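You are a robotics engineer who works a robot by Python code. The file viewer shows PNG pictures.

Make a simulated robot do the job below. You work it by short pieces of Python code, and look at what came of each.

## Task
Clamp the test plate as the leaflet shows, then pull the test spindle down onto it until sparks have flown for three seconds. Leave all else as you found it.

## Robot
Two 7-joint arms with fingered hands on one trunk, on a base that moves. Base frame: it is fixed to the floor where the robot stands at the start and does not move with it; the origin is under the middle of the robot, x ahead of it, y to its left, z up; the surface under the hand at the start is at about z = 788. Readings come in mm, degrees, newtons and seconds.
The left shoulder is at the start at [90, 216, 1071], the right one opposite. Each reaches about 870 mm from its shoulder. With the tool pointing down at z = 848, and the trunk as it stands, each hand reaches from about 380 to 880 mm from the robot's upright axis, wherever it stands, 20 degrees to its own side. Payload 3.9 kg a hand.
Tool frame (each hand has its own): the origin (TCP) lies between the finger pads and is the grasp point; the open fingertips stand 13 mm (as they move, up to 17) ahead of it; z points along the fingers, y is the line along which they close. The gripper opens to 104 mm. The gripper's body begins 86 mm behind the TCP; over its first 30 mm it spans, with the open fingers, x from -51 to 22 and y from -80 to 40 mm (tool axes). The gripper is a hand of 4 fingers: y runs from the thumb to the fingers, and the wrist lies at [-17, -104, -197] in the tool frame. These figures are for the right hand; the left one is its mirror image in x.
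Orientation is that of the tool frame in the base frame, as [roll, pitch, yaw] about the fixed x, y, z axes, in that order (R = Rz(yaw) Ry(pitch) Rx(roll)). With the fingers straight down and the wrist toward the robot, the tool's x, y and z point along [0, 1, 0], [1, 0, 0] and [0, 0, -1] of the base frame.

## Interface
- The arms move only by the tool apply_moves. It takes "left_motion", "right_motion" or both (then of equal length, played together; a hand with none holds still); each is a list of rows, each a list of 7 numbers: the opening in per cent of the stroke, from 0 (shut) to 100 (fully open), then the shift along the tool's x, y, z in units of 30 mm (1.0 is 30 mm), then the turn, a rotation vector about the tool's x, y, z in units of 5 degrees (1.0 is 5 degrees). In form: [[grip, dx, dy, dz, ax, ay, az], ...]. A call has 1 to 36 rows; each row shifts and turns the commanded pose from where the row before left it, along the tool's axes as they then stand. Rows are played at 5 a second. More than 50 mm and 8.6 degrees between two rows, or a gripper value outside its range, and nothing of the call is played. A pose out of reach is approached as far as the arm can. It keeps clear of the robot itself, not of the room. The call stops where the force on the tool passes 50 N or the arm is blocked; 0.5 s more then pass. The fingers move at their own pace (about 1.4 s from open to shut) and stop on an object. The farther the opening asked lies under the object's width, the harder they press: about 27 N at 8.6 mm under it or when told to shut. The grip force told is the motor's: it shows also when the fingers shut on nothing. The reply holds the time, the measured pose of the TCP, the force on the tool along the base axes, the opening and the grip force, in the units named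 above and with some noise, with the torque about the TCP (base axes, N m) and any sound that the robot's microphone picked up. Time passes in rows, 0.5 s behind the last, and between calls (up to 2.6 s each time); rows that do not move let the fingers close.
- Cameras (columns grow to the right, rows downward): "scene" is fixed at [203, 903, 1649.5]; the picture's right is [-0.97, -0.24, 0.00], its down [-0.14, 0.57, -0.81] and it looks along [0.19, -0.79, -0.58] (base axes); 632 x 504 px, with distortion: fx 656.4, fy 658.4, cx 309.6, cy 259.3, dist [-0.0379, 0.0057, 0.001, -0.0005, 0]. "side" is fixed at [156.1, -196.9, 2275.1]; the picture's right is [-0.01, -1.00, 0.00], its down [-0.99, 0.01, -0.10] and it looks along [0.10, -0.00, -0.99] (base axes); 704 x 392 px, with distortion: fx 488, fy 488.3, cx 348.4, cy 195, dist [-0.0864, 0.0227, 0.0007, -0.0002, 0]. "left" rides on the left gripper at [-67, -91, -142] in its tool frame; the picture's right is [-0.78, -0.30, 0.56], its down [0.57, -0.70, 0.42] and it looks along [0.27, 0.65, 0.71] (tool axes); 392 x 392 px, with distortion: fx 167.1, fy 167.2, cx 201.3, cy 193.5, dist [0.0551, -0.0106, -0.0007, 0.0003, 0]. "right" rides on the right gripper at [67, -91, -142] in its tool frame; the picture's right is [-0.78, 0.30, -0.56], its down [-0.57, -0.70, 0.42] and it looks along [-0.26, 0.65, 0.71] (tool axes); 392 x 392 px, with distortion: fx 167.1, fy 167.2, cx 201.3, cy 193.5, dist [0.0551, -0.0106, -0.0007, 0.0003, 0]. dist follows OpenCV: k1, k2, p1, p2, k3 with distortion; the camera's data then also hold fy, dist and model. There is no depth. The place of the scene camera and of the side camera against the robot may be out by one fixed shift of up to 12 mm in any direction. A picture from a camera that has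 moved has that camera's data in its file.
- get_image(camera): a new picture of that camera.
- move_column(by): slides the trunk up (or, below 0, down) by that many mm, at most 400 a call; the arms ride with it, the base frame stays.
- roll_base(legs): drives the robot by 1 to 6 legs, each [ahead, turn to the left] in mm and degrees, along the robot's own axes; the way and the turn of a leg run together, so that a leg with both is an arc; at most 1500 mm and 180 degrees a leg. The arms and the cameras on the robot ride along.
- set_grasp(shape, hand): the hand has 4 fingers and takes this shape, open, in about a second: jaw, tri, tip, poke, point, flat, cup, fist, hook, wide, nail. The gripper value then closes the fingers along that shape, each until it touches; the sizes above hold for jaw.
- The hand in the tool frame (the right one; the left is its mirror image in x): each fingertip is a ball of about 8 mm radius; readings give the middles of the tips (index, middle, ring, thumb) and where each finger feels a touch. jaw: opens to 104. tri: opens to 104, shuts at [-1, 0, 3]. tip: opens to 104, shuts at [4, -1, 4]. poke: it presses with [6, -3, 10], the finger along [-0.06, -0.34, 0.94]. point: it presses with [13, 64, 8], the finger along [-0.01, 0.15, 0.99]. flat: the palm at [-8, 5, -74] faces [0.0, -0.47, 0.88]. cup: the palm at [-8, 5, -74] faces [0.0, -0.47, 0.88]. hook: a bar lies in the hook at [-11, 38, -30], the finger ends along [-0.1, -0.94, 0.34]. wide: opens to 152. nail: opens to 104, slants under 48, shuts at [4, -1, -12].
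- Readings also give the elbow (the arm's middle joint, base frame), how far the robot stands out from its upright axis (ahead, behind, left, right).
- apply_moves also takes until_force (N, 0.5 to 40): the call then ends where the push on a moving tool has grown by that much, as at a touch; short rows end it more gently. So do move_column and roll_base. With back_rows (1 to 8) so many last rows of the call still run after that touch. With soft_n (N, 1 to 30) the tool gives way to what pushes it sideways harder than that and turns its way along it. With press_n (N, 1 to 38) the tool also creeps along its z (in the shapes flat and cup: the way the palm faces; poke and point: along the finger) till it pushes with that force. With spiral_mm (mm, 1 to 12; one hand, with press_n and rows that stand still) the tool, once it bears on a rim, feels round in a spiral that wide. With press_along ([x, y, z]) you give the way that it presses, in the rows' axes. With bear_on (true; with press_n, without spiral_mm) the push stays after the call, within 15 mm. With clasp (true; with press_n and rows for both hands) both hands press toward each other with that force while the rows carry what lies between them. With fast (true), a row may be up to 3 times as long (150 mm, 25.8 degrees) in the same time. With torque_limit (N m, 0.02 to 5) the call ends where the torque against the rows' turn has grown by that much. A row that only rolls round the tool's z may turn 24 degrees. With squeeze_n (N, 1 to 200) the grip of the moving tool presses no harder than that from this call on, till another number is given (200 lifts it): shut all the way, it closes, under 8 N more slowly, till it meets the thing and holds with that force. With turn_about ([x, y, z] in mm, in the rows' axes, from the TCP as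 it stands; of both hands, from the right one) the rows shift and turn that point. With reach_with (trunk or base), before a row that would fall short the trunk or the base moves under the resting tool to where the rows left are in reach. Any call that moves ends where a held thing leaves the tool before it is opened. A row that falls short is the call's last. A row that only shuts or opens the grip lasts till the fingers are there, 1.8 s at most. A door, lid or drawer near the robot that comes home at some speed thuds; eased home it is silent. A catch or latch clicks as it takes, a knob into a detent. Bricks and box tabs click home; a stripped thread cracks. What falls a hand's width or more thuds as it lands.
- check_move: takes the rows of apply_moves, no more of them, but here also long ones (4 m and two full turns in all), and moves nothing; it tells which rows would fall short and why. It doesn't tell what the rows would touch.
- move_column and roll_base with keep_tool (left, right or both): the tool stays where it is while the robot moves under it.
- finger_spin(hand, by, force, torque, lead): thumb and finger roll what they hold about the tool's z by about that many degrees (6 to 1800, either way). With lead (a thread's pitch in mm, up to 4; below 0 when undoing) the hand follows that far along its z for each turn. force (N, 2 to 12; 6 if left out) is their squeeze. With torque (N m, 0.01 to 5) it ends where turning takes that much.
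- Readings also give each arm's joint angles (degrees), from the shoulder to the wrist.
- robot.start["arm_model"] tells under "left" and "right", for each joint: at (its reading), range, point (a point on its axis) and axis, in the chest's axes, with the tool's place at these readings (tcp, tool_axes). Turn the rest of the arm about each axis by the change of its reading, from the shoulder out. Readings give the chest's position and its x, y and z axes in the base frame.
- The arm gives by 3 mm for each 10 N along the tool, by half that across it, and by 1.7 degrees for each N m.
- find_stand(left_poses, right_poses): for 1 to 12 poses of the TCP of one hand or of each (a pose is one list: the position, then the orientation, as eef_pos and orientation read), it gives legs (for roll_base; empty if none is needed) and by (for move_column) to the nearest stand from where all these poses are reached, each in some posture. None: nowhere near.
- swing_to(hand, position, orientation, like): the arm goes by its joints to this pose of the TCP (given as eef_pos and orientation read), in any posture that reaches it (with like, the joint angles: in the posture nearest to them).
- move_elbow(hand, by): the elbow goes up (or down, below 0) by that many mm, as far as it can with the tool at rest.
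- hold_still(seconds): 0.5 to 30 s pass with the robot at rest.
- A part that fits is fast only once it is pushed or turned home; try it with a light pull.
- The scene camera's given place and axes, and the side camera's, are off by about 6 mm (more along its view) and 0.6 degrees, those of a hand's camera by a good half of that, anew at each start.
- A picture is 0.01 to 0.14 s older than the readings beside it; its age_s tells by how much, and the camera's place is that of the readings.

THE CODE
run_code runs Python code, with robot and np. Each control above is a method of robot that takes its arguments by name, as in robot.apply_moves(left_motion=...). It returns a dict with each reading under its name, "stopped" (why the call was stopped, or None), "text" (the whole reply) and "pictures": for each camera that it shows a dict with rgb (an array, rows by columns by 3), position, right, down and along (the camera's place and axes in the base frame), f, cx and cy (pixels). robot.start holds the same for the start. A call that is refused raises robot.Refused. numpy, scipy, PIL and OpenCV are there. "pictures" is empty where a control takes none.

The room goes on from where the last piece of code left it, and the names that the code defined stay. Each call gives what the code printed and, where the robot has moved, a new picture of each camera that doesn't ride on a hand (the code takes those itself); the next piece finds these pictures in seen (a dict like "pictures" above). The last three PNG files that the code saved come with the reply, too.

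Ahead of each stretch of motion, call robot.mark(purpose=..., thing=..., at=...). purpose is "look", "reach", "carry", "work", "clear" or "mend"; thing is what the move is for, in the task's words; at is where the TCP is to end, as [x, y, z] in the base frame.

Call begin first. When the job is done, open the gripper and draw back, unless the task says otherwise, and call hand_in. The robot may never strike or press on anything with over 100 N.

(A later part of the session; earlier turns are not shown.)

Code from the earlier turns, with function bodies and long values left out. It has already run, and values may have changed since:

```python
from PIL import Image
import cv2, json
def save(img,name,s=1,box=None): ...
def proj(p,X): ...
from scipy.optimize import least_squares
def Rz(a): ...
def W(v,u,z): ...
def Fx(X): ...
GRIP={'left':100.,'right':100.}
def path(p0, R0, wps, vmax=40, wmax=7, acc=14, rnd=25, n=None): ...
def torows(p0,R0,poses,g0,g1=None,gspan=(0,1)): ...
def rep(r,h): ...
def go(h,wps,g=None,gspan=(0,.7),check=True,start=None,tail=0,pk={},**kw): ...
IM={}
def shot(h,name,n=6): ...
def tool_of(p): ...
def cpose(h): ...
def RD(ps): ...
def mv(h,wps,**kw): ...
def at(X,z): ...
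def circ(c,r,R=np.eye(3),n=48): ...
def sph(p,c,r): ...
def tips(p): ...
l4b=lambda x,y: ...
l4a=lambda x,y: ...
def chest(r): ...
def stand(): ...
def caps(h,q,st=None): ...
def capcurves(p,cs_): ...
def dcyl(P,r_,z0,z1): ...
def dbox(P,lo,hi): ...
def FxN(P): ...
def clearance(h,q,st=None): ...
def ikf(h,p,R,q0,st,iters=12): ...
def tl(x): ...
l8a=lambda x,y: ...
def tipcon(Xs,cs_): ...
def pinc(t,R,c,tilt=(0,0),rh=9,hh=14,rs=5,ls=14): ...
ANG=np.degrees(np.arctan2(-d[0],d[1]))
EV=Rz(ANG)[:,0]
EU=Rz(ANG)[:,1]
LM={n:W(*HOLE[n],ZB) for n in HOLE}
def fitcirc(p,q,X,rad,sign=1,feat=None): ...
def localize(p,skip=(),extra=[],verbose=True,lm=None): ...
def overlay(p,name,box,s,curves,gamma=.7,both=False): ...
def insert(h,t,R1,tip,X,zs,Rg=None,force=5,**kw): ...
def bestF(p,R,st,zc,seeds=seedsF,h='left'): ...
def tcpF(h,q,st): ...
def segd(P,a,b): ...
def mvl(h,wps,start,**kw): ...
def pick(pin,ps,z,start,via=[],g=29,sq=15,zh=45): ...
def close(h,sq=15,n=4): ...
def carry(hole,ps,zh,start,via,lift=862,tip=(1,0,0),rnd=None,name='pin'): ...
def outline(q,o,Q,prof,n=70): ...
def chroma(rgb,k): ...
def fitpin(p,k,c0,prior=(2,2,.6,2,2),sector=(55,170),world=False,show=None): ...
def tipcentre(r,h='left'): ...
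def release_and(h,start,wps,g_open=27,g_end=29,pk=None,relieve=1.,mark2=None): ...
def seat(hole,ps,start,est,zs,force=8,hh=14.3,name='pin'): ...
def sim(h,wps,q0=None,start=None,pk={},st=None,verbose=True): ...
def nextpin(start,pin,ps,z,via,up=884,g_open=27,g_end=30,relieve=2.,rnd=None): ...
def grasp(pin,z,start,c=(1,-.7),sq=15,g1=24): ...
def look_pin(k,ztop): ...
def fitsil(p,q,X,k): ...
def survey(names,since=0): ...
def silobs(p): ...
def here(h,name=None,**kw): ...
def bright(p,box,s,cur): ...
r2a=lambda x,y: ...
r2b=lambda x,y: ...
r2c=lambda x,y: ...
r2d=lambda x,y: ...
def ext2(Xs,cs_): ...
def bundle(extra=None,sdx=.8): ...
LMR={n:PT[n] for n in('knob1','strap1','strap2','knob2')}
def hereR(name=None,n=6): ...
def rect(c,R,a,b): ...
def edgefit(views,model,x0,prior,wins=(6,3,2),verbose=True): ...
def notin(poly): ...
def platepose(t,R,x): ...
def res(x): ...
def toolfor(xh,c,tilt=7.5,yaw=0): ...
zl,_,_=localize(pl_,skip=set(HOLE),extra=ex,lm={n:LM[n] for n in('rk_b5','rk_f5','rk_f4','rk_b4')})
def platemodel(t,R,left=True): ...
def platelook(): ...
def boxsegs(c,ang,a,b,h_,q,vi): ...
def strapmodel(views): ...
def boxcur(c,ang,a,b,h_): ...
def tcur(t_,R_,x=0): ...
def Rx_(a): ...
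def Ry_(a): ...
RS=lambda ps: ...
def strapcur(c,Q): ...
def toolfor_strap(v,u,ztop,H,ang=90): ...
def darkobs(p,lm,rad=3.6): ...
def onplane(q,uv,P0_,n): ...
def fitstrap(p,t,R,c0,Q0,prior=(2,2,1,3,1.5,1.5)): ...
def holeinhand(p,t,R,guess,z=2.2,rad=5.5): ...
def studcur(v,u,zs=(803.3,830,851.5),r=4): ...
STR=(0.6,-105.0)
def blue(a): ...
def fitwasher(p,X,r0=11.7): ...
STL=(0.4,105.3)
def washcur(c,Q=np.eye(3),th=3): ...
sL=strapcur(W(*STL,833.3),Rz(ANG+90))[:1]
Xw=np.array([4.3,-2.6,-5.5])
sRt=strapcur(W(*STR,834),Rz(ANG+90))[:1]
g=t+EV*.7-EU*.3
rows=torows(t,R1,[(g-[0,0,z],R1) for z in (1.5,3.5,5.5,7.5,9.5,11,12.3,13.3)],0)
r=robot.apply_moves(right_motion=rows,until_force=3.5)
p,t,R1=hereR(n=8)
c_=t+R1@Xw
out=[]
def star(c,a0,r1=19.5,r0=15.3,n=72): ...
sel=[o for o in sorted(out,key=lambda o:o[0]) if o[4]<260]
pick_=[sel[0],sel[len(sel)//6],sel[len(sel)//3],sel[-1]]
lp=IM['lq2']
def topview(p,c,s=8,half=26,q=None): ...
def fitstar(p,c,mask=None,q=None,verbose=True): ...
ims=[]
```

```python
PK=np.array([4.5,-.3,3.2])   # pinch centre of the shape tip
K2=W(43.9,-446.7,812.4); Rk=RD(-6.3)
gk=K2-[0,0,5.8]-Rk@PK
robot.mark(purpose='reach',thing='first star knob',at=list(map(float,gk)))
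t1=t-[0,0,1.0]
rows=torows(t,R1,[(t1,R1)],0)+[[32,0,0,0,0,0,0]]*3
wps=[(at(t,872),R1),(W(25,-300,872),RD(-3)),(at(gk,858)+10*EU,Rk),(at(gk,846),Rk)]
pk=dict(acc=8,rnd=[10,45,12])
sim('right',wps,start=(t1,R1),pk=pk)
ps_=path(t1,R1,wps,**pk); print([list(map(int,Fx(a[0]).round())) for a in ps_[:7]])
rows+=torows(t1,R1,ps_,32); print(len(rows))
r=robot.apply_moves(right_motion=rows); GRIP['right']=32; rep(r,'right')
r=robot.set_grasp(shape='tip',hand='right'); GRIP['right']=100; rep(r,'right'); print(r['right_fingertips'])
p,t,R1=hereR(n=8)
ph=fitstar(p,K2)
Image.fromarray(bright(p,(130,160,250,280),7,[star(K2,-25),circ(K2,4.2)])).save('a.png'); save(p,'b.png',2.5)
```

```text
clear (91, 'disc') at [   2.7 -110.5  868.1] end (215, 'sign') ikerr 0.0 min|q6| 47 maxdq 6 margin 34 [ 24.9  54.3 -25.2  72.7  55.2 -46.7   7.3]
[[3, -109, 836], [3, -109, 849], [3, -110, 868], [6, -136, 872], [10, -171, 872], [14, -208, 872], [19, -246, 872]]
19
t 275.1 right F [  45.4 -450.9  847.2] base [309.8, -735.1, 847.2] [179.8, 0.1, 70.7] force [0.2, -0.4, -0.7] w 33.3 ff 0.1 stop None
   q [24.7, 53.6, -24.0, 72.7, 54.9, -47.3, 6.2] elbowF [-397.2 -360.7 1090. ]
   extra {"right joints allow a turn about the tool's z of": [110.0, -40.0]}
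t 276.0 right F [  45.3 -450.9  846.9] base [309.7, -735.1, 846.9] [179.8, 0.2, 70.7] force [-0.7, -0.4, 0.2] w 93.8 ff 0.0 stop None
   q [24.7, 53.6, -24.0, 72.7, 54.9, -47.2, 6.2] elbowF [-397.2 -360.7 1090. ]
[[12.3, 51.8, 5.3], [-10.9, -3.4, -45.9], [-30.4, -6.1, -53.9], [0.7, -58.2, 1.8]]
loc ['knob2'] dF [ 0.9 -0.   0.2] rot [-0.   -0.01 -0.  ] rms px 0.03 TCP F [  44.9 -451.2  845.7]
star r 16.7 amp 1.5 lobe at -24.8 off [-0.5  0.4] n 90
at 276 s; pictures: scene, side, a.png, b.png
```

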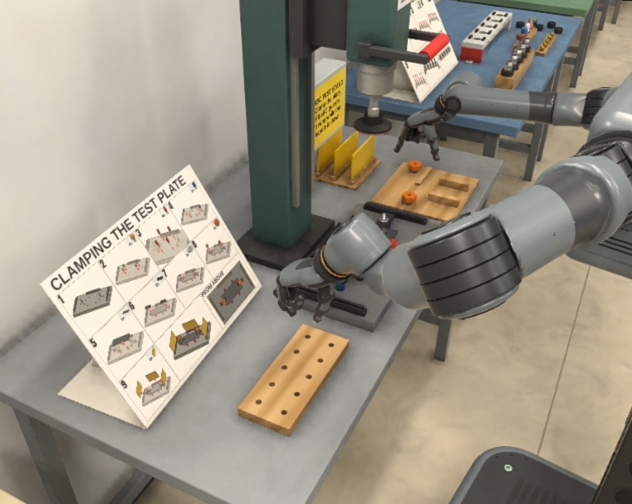

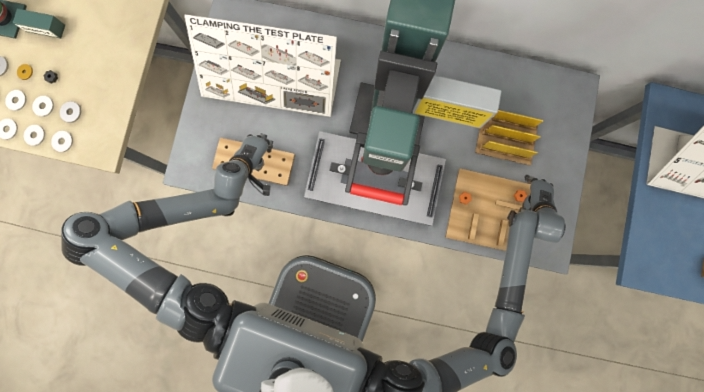

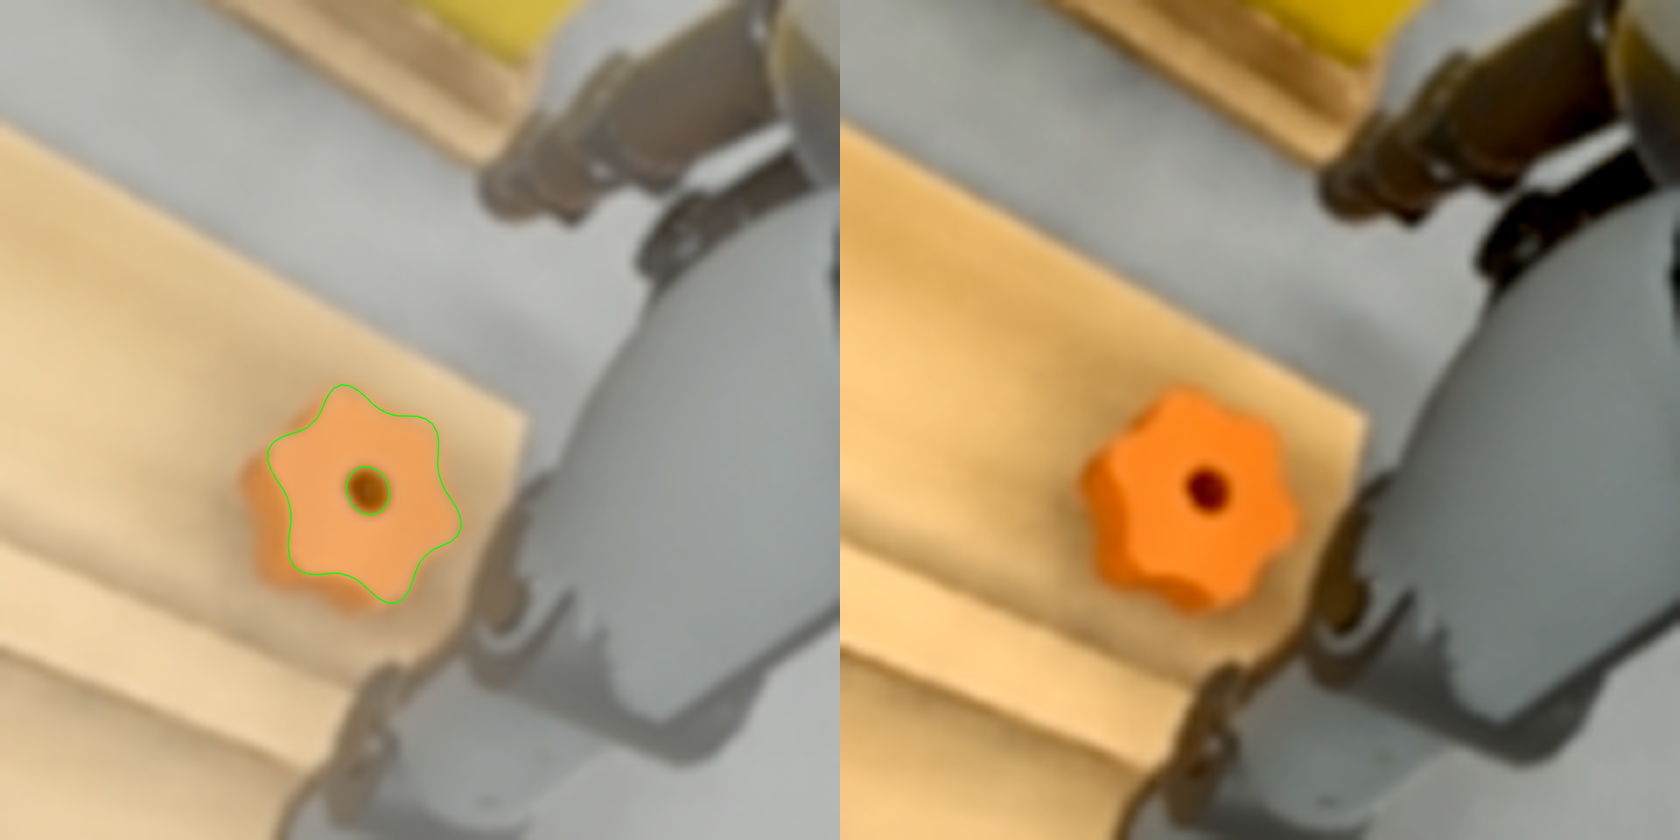

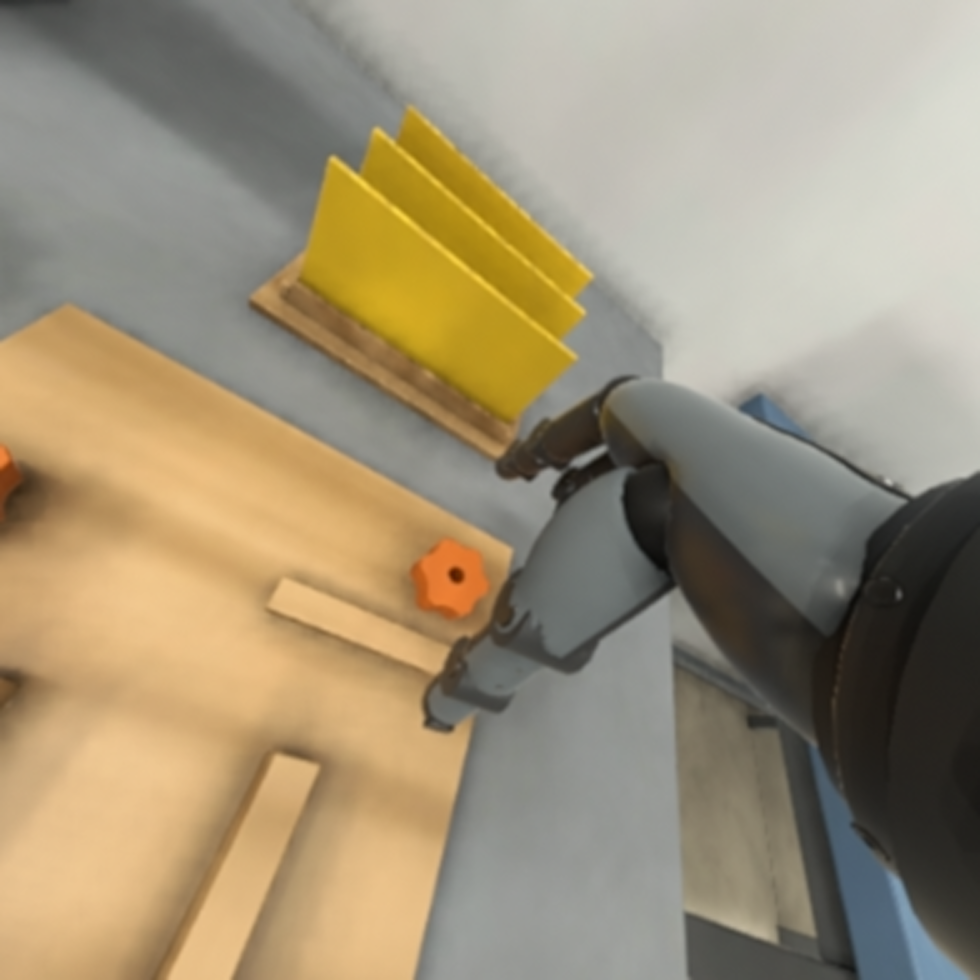

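```python
rows=torows(t,R1,[(at(gk,z),Rk) for z in (843,838,831,824,817,812,810)],44)
r=robot.apply_moves(right_motion=rows,squeeze_n=12); GRIP['right']=44; rep(r,'right'); print(r['right_fingertips'])
p,t,R1=hereR(n=8); print('knob top in tool',R1.T@(K2-t))
Image.fromarray(bright(p,(150,170,250,270),8,[star(K2,-25),circ(K2,4.2)]+[sph(p['loc'][0],t+R1@np.array(f),7) for f in r['right_fingertips']])).save('a.png')
```

```text
t 277.8 right F [  44.4 -451.1  811.7] base [308.8, -735.1, 811.7] [179.8, 0.2, 70.3] force [-0.3, -0.4, 1.1] w 45.7 ff 0.0 stop None
   q [24.9, 50.4, -25.5, 67.7, 53.8, -43.4, 4.7] elbowF [-394.1 -350.9 1076.5]
   extra {"right joints allow a turn about the tool's z of": [100.0, -40.0]}
[[8.2, 29.3, 4.3], [-10.9, -3.1, -45.0], [-30.4, -6.1, -53.9], [0.3, -32.0, 2.0]]
loc ['knob2'] dF [ 0.4  1.2 -0.1] rot [-0.  0. -0.] rms px 0.04 TCP F [  44.  -451.3  810.7]
knob top in tool [ 4.6 -0.6 -1.7]
at 278 s; pictures: scene, side, a.png
```

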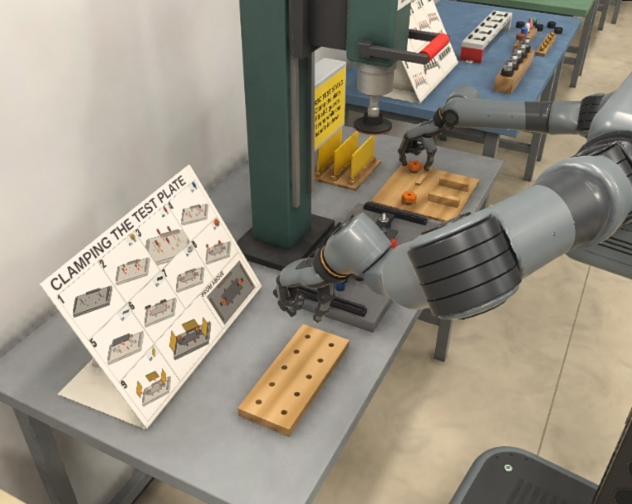

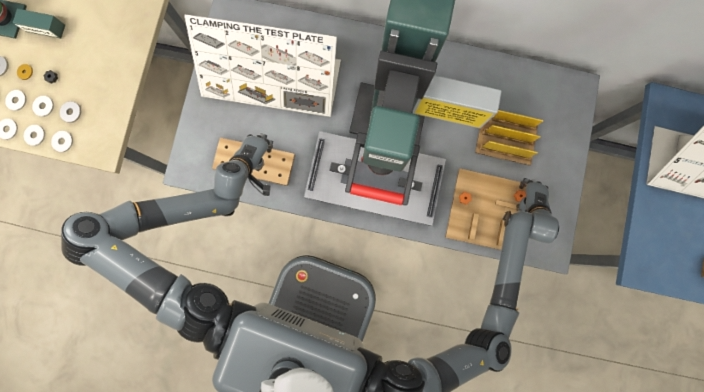

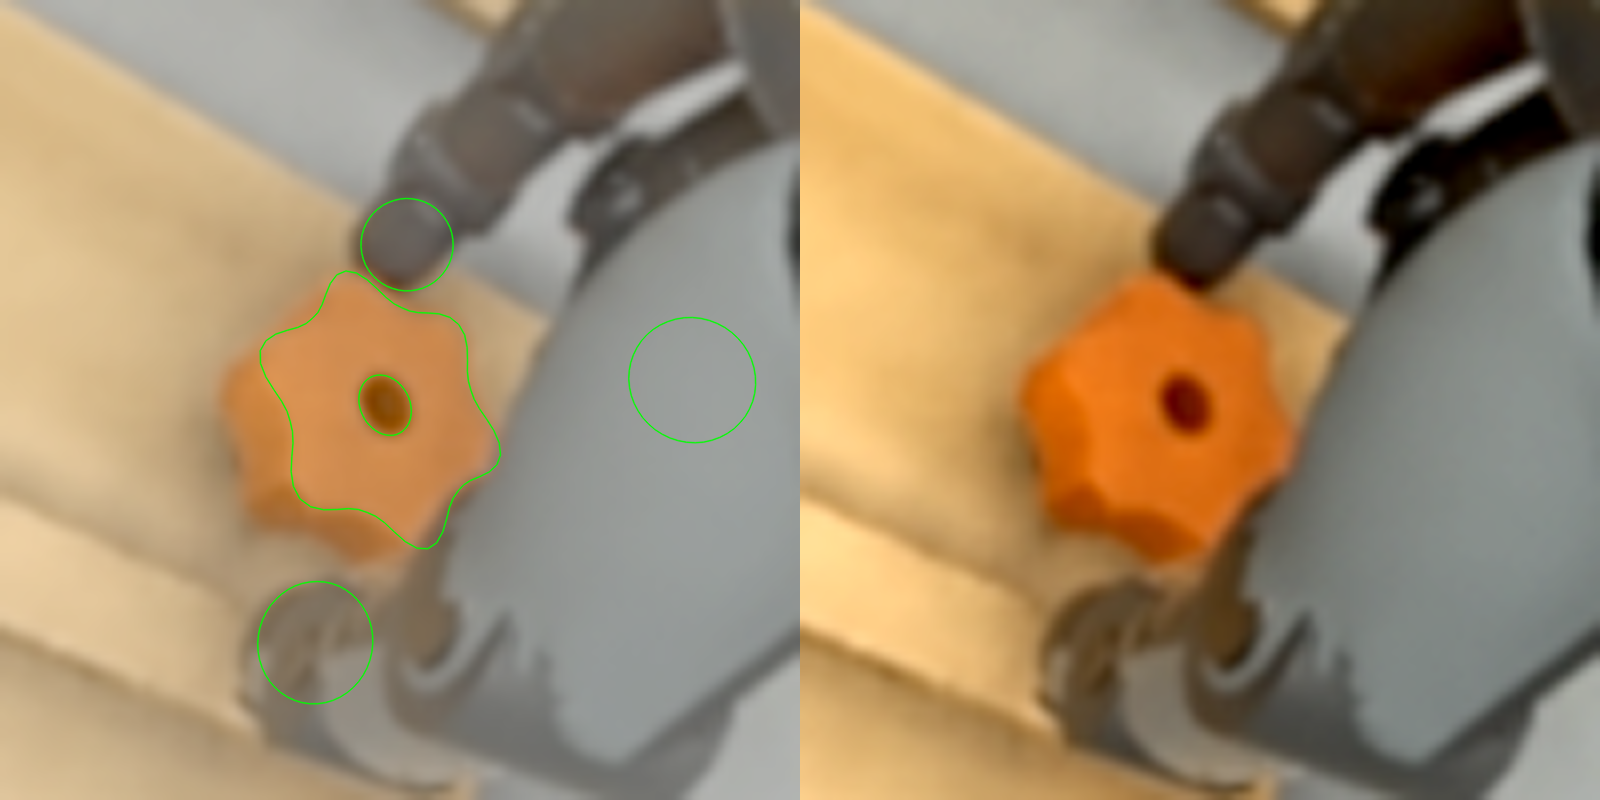

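```python
rows=torows(t,R1,[(t-[0,0,1.6],R1)],40)+[[0,0,0,0,0,0,0]]*3
r=robot.apply_moves(right_motion=rows,squeeze_n=12); GRIP['right']=0; rep(r,'right'); print(r['right_fingertips'])
LMR.pop('knob2')
p,t,R1=hereR(n=8)
kz=(R1.T@(K2-t))[2]; HK=holeinhand(p,t,R1,np.array([4.6,-.6,kz]),z=kz); print('hole',HK); pk0=p
Image.fromarray(bright(p,(165,185,235,255),11,[star(t+R1@HK,-25),star(t+R1@HK-[0,0,14],-25),circ(t+R1@HK,4.2)])).save('a.png')
if 26<r['right_gripper_width']<40:
    robot.mark(purpose='carry',thing='first star knob',at=list(map(float,W(1,101,877))))
    r=robot.apply_moves(right_motion=torows(t,R1,[(t+[0,0,z],R1) for z in (4,12,22,30,35)],0)); rep(r,'right'); print(r['right_fingertips'])
    p,t,R1=hereR(n=8); print('hole',holeinhand(p,t,R1,HK,z=kz))
    Image.fromarray(bright(p,(165,185,235,255),11,[star(t+R1@HK,-25),star(t+R1@HK-[0,0,14],-25),circ(t+R1@HK,4.2)])).save('b.png')
```

```text
t 279.7 right F [  43.9 -451.8  809.8] base [308.1, -735.6, 809.8] [179.8, 0.2, 70.2] force [-0.6, 0.1, 0.4] w 31.9 ff 12.3 stop None
   q [24.9, 50.3, -25.5, 67.5, 53.7, -43.2, 4.7] elbowF [-394.1 -350.9 1076.5]
   extra {'left_mean force': [-0.21, 0.08, 0.01], 'right_mean force': [-0.15, -0.05, 0.42], 'right_touch': [[6.7, 16.9, 3.9], None, None, [1.4, -19.6, 2.9]], "right joints allow a turn about the tool's z of": [100.0, -40.0]}
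[[9.4, 21.7, 4.0], [-10.8, -2.8, -54.1], [-30.0, -7.2, -61.9], [-1.2, -24.5, 2.0]]
loc [] dF [0. 0. 0.] rot [0. 0. 0.] rms px 0.00 TCP F [  42.2 -451.7  807.9]
hole [ 3.2 -2.5 -4.5]
t 281.0 right F [  43.2 -451.4  843.1] base [307.5, -735.1, 843.1] [179.8, 0.2, 70.2] force [0.2, 0.2, -0.6] w 31.7 ff 11.9 stop None
   q [24.3, 53.2, -23.7, 72.6, 54.0, -47.0, 6.8] elbowF [-397.8 -361.  1083.7]
   extra {'right_touch': [[7.4, 17.7, 4.0], None, None, [1.9, -19.6, 3.2]], "right joints allow a turn about the tool's z of": [110.0, -40.0]}
[[9.4, 21.7, 4.0], [-10.7, -1.6, -56.6], [-30.3, -5.6, -63.9], [-0.2, -25.1, 3.5]]
loc [] dF [0. 0. 0.] rot [0. 0. 0.] rms px 0.00 TCP F [  43.7 -452.4  842.7]
hole [ 3.8 -2.4 -4.5]
at 281 s; pictures: scene, side, a.png, b.png
```

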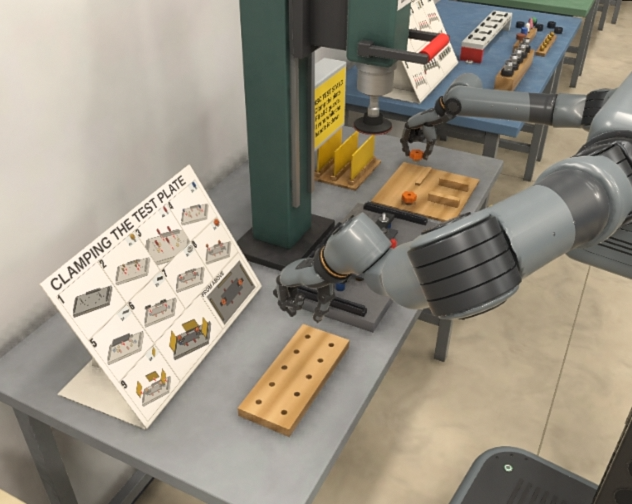

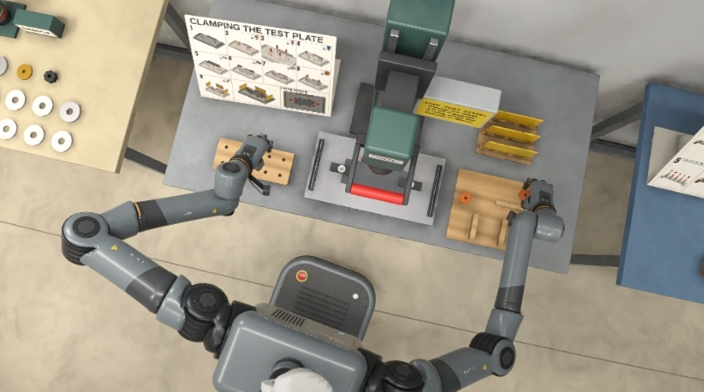

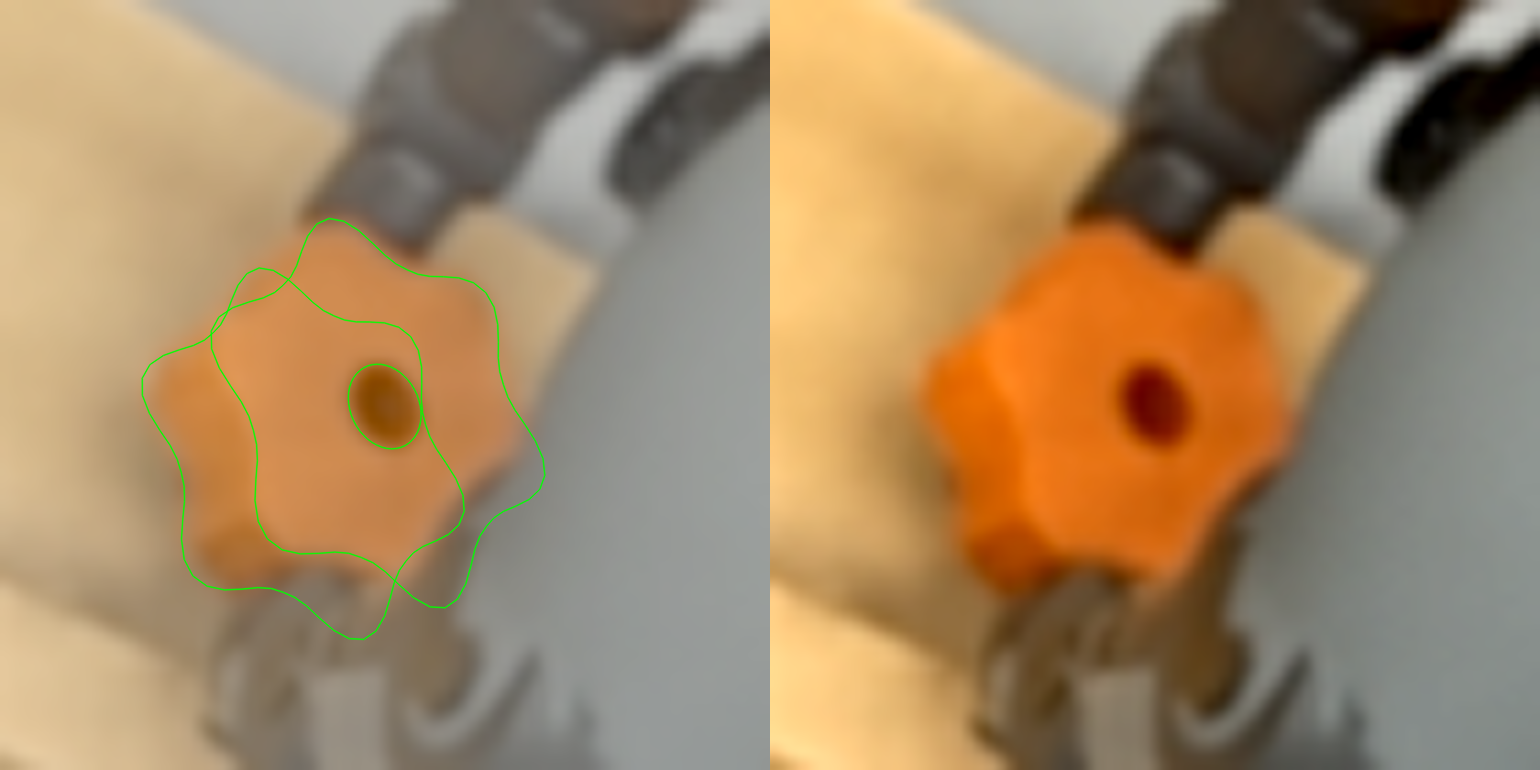

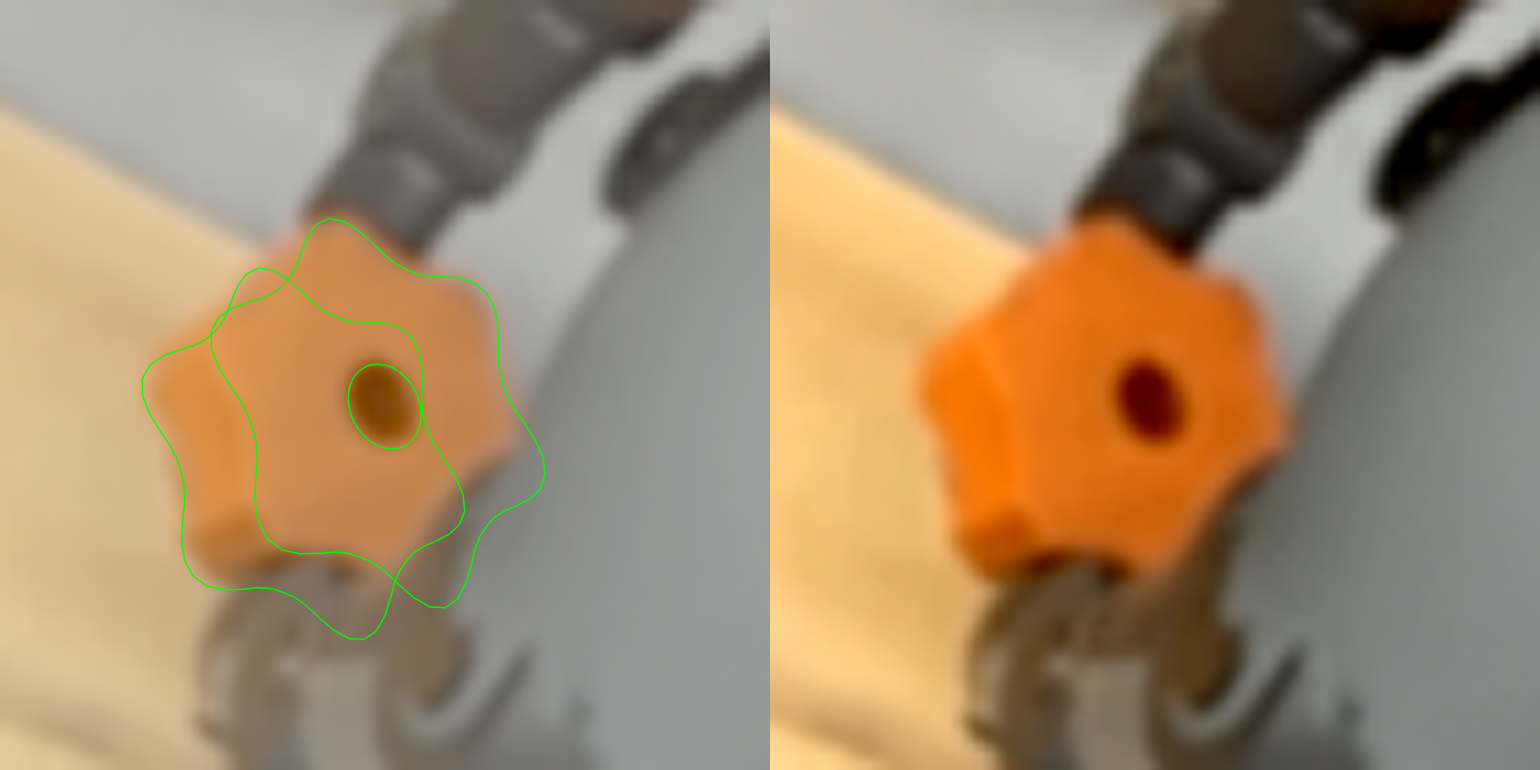

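```python
HK=np.array([3.8,-1.6,-3.3]); Rg=RD(0); g=W(*STL,861+24.9)-Rg@HK; print(Fx(g))
wps=[(W(25,-390,880),RD(-5)),(W(-35,-150,890),Rg),(W(-35,10,887),Rg),(at(g,888)-6*EU-4*EV,Rg),(g,Rg)]
pk=dict(acc=7,vmax=38,rnd=[25,45,45,6])
sim('right',wps,start=(t,R1),pk=pk)
r=go('right',wps,start=(t,R1),pk=pk); print(r['right_fingertips'])
p,t,R1=hereR(n=8); HK=holeinhand(p,t,R1,HK,z=HK[2]); print(HK)
c_=t+R1@HK; print('knob top',Fx(c_))
def knobcur(c,a0,Q=np.eye(3)): return [c+(x-c)@Q.T for x in (star(c,a0),star(c-[0,0,14],a0),circ(c,4.2),circ(c-[0,0,24.9],10.5))]
Image.fromarray(bright(p,(150,180,230,260),10,knobcur(c_,-18.7)+studcur(*STL,zs=(838,))+sL)).save('a.png')
lp=shot('left','lq2',8); lp['loc']=(zl,None,None)
Image.fromarray(bright(lp,(322,35,392,140),9,knobcur(c_,-18.7)+studcur(*STL,zs=(838,))+sL)).save('b.png')
```

```text
[  2.  101.5 882.6]
clear (38, 'disc') at [-10.9  72.5 887.7] end (44, 'disc') ikerr 0.0 min|q6| 47 maxdq 7 margin 24 [ 33.7  12.5 -57.3  96.5   3.2 -82.4  60.8]
t 285.6 right F [  3.1 103.8 885.2] base [398.2, -185.9, 885.2] [-179.8, 0.0, 76.6] force [0.3, -0.7, -1.6] w 31.5 ff 12.2 stop None
   q [34.7, 12.4, -57.5, 96.3, 3.9, -82.8, 61.1] elbowF [-318.7 -172.3 1011.7]
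   extra {'right_touch': [[6.7, 16.9, 4.1], None, None, [0.5, -19.2, 3.0]], "right joints allow a turn about the tool's z of": [50.0, -150.0]}
[[9.4, 21.7, 4.0], [-10.7, -1.6, -56.6], [-30.3, -5.6, -63.9], [-0.2, -25.1, 3.5]]
loc ['knob1', 's_pinLf', 's_pinRf'] dF [ 1.1  1.5 -0.8] rot [-0.03 -0.04  0.07] rms px 0.45 TCP F [  4.1 104.9 884.5]
[ 3.3 -1.6 -3.3]
knob top [  2.4 108.2 887.8]
at 286 s; pictures: scene, side, a.png, b.png
```

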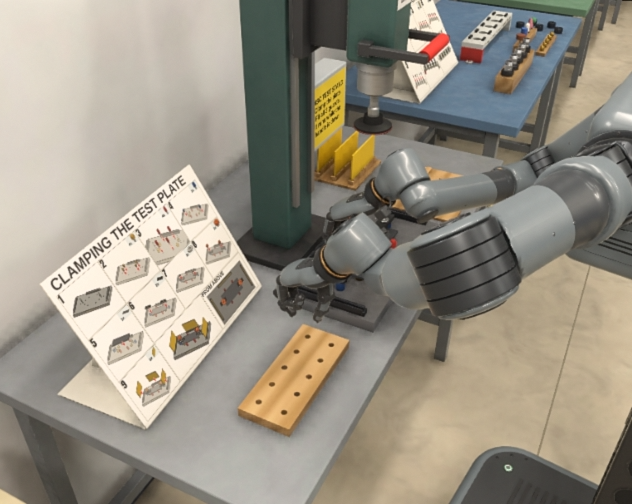

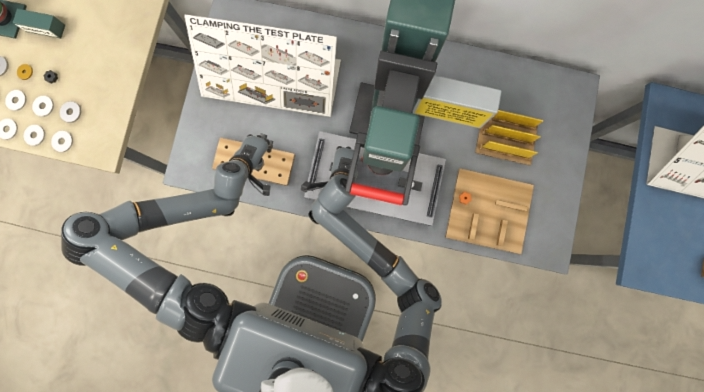

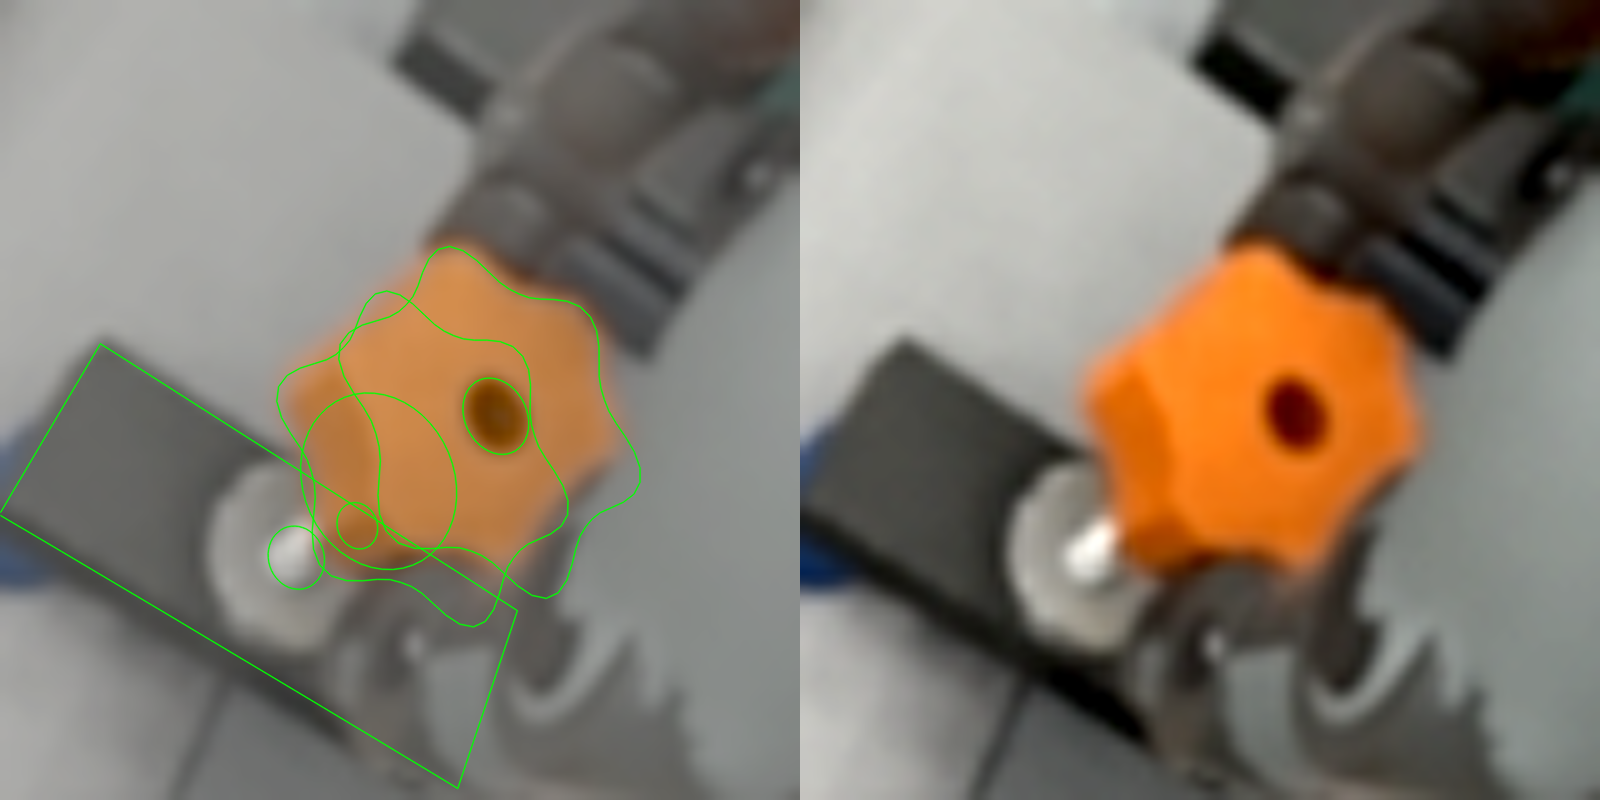

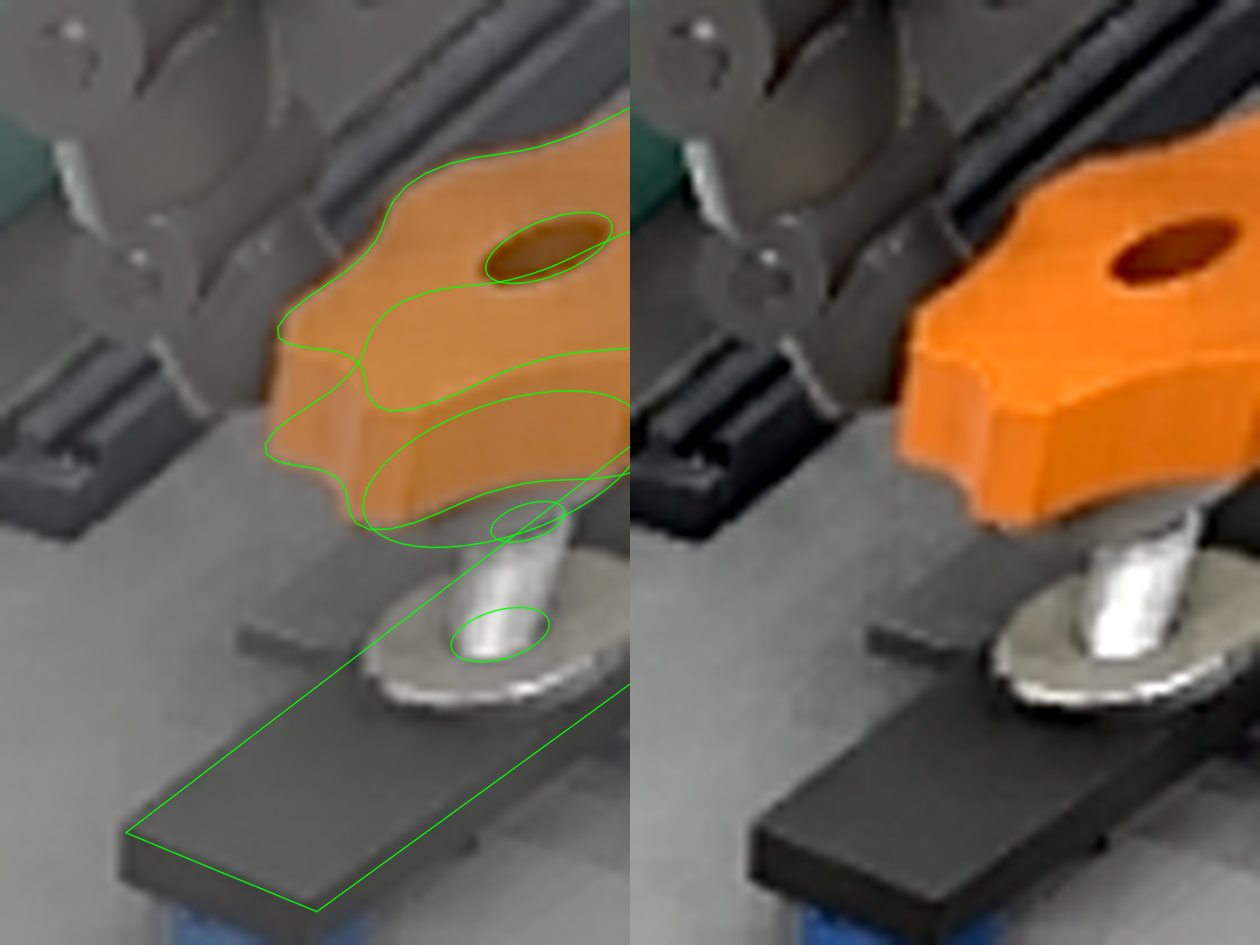

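```python
def hereL(n=8):
    p=shot('right','x%d'%len(IM),n); z,t,R=localize(p,skip=set(LM),extra=silobs(p)); return p,t,R
p,t,R1=hereL(); HK=holeinhand(p,t,R1,HK,z=HK[2]); print(Fx(t+R1@HK))
g=W(*STL,856+24.9)-Rg@HK
r=robot.apply_moves(right_motion=torows(t,R1,[(at(g,g[2]+3),Rg),(g,Rg)],0)); rep(r,'right')
p,t,R1=hereL(); HK=holeinhand(p,t,R1,HK,z=HK[2]); c_=t+R1@HK; print('knob top',Fx(c_))
Image.fromarray(bright(p,(150,180,230,260),10,knobcur(c_,-18.7)+washcur(W(*STL,836.2),th=4)+sL)).save('a.png')
lp=shot('left','lq2',8); lp['loc']=(zl,None,None)
Image.fromarray(bright(lp,(332,50,392,125),12,knobcur(c_,-18.7)+studcur(*STL,zs=(838,))+sL)).save('b.png')
```

```text
loc ['s_pinLf', 's_pinRf'] dF [ 1.   1.3 -1. ] rot [ 0.08 -0.06  0.28] rms px 0.37 TCP F [  4.  104.7 884.2]
[  2.3 108.  887.5]
t 286.9 right F [  0.1 100.1 880.3] base [394.4, -188.7, 880.3] [-180.0, -0.1, 76.1] force [-1.2, 0.8, 0.0] w 31.5 ff 12.2 stop None
   q [33.7, 12.8, -57.8, 96.5, 3.1, -82.3, 61.7] elbowF [-319.9 -177.4 1008.5]
   extra {'right_touch': [[6.6, 16.5, 4.8], None, None, [2.3, -19.3, 3.0]], "right joints allow a turn about the tool's z of": [50.0, -150.0]}
loc ['s_pinLf', 's_pinRf'] dF [ 1.   2.2 -1.8] rot [ 0.11 -0.07  0.24] rms px 0.34 TCP F [  1.  101.6 877.4]
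knob top [ -0.6 104.9 880.7]
at 287 s; pictures: scene, side, a.png, b.png
```

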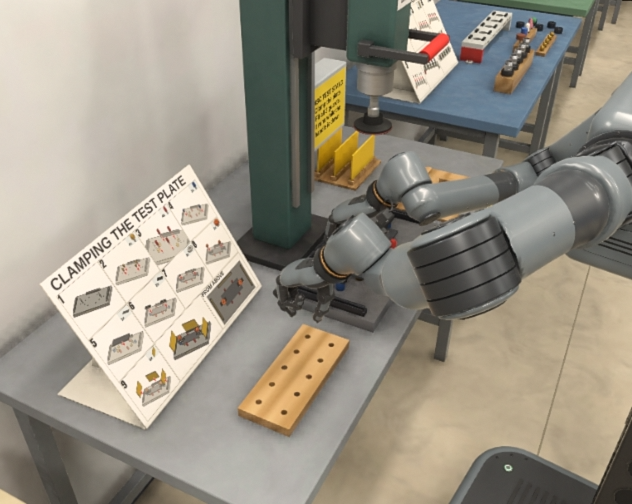

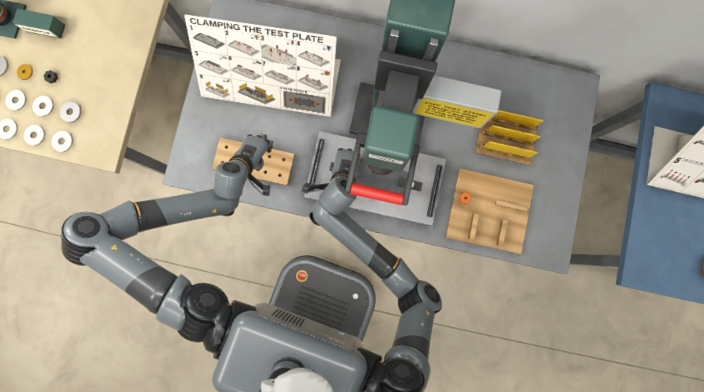

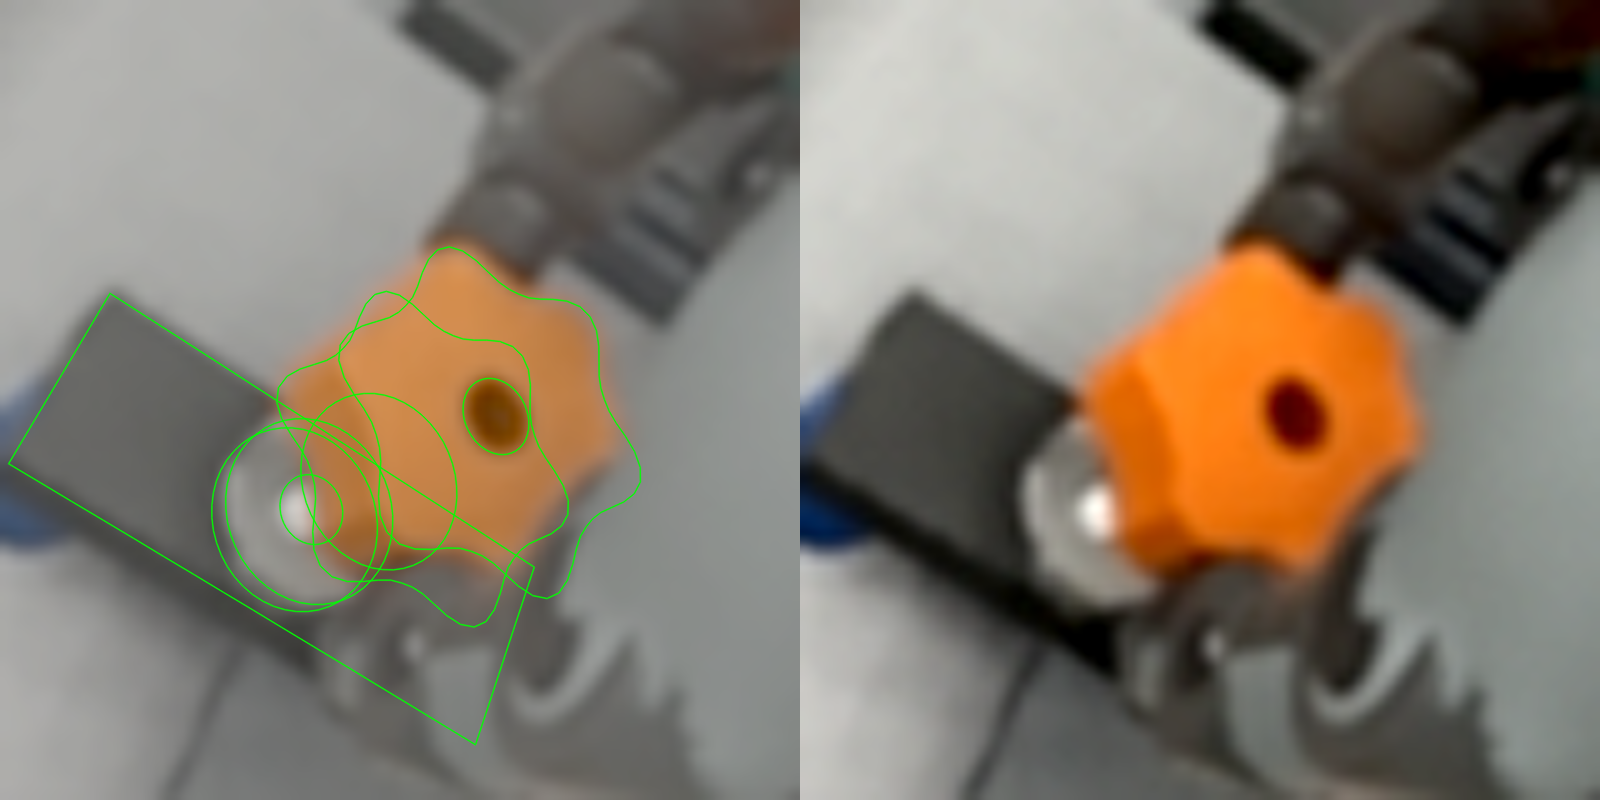

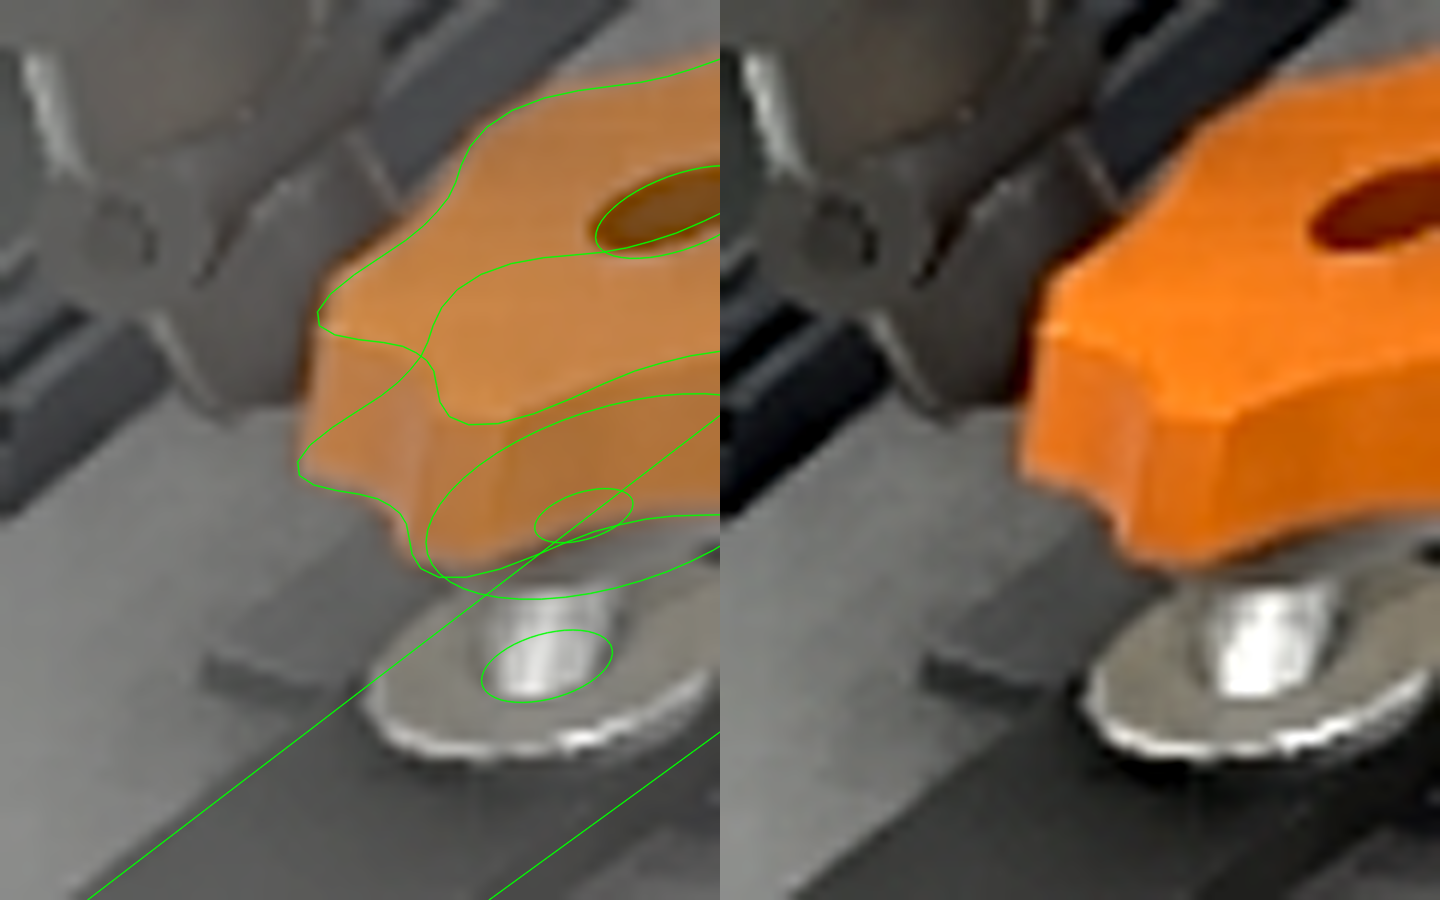

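```python
g=t+EV*.9+EU*.3
rows=torows(t,R1,[(g-[0,0,z],R1) for z in (.3,1.2,2.2,3.2,4.2,5.4,6.8,8.2,9.6,11,12.5,14,15.5,17)],0)
r=robot.apply_moves(right_motion=rows,until_force=3.5); rep(r,'right'); print(r['right_fingertips'],r['right_wrist_torque'])
def lookL(a0=-18.7):
    global p,t,R1,c_,HK,lp
    p,t,R1=hereL(); HK=holeinhand(p,t,R1,HK,z=HK[2]); c_=t+R1@HK; print('knob top',Fx(c_),'in hand',HK)
    lp=shot('left','lq%d'%len(IM),8); lp['loc']=(zl,None,None)
    Image.fromarray(bright(p,(160,185,230,255),10,knobcur(c_,a0)+sL)).save('a.png')
    Image.fromarray(bright(lp,(332,55,392,130),12,knobcur(c_,a0)+sL)).save('b.png')
lookL()
```

```text
t 290.0 right F [  1.5 101.2 869. ] base [396.0, -188.0, 869.0] [-179.9, -0.1, 76.1] force [-1.8, 1.6, 1.0] w 31.3 ff 12.2 stop stopped in row 13 (right hand): the force on the tool changed by as much as was asked; the commanded pose now lies on the row's line, as far along as the tool got
   q [33.3, 12.6, -58.2, 95.1, 2.6, -80.9, 61.9] elbowF [-325.2 -177.1 1005.9]
   extra {'right_touch': [[7.2, 16.8, 4.2], None, None, [1.8, -18.8, 3.2]], "right joints allow a turn about the tool's z of": [50.0, -150.0], 'stopped in row 13 (right hand)': "the force on the tool changed by as much as was asked; the commanded pose now lies on the row's line, as far along as the tool got"}
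[[9.4, 21.7, 4.0], [-10.7, -1.6, -56.6], [-30.3, -5.6, -63.9], [-0.2, -25.1, 3.5]] [-0.01, 0.0, 0.02]
loc ['s_pinLf', 's_pinRf'] dF [ 1.1  0.8 -0.7] rot [ 0.04 -0.04  0.25] rms px 0.27 TCP F [  1.7 101.8 866.6]
knob top [  0.3 105.4 869.9] in hand [ 3.6 -1.5 -3.3]
at 290 s; pictures: scene, side, a.png, b.png
```

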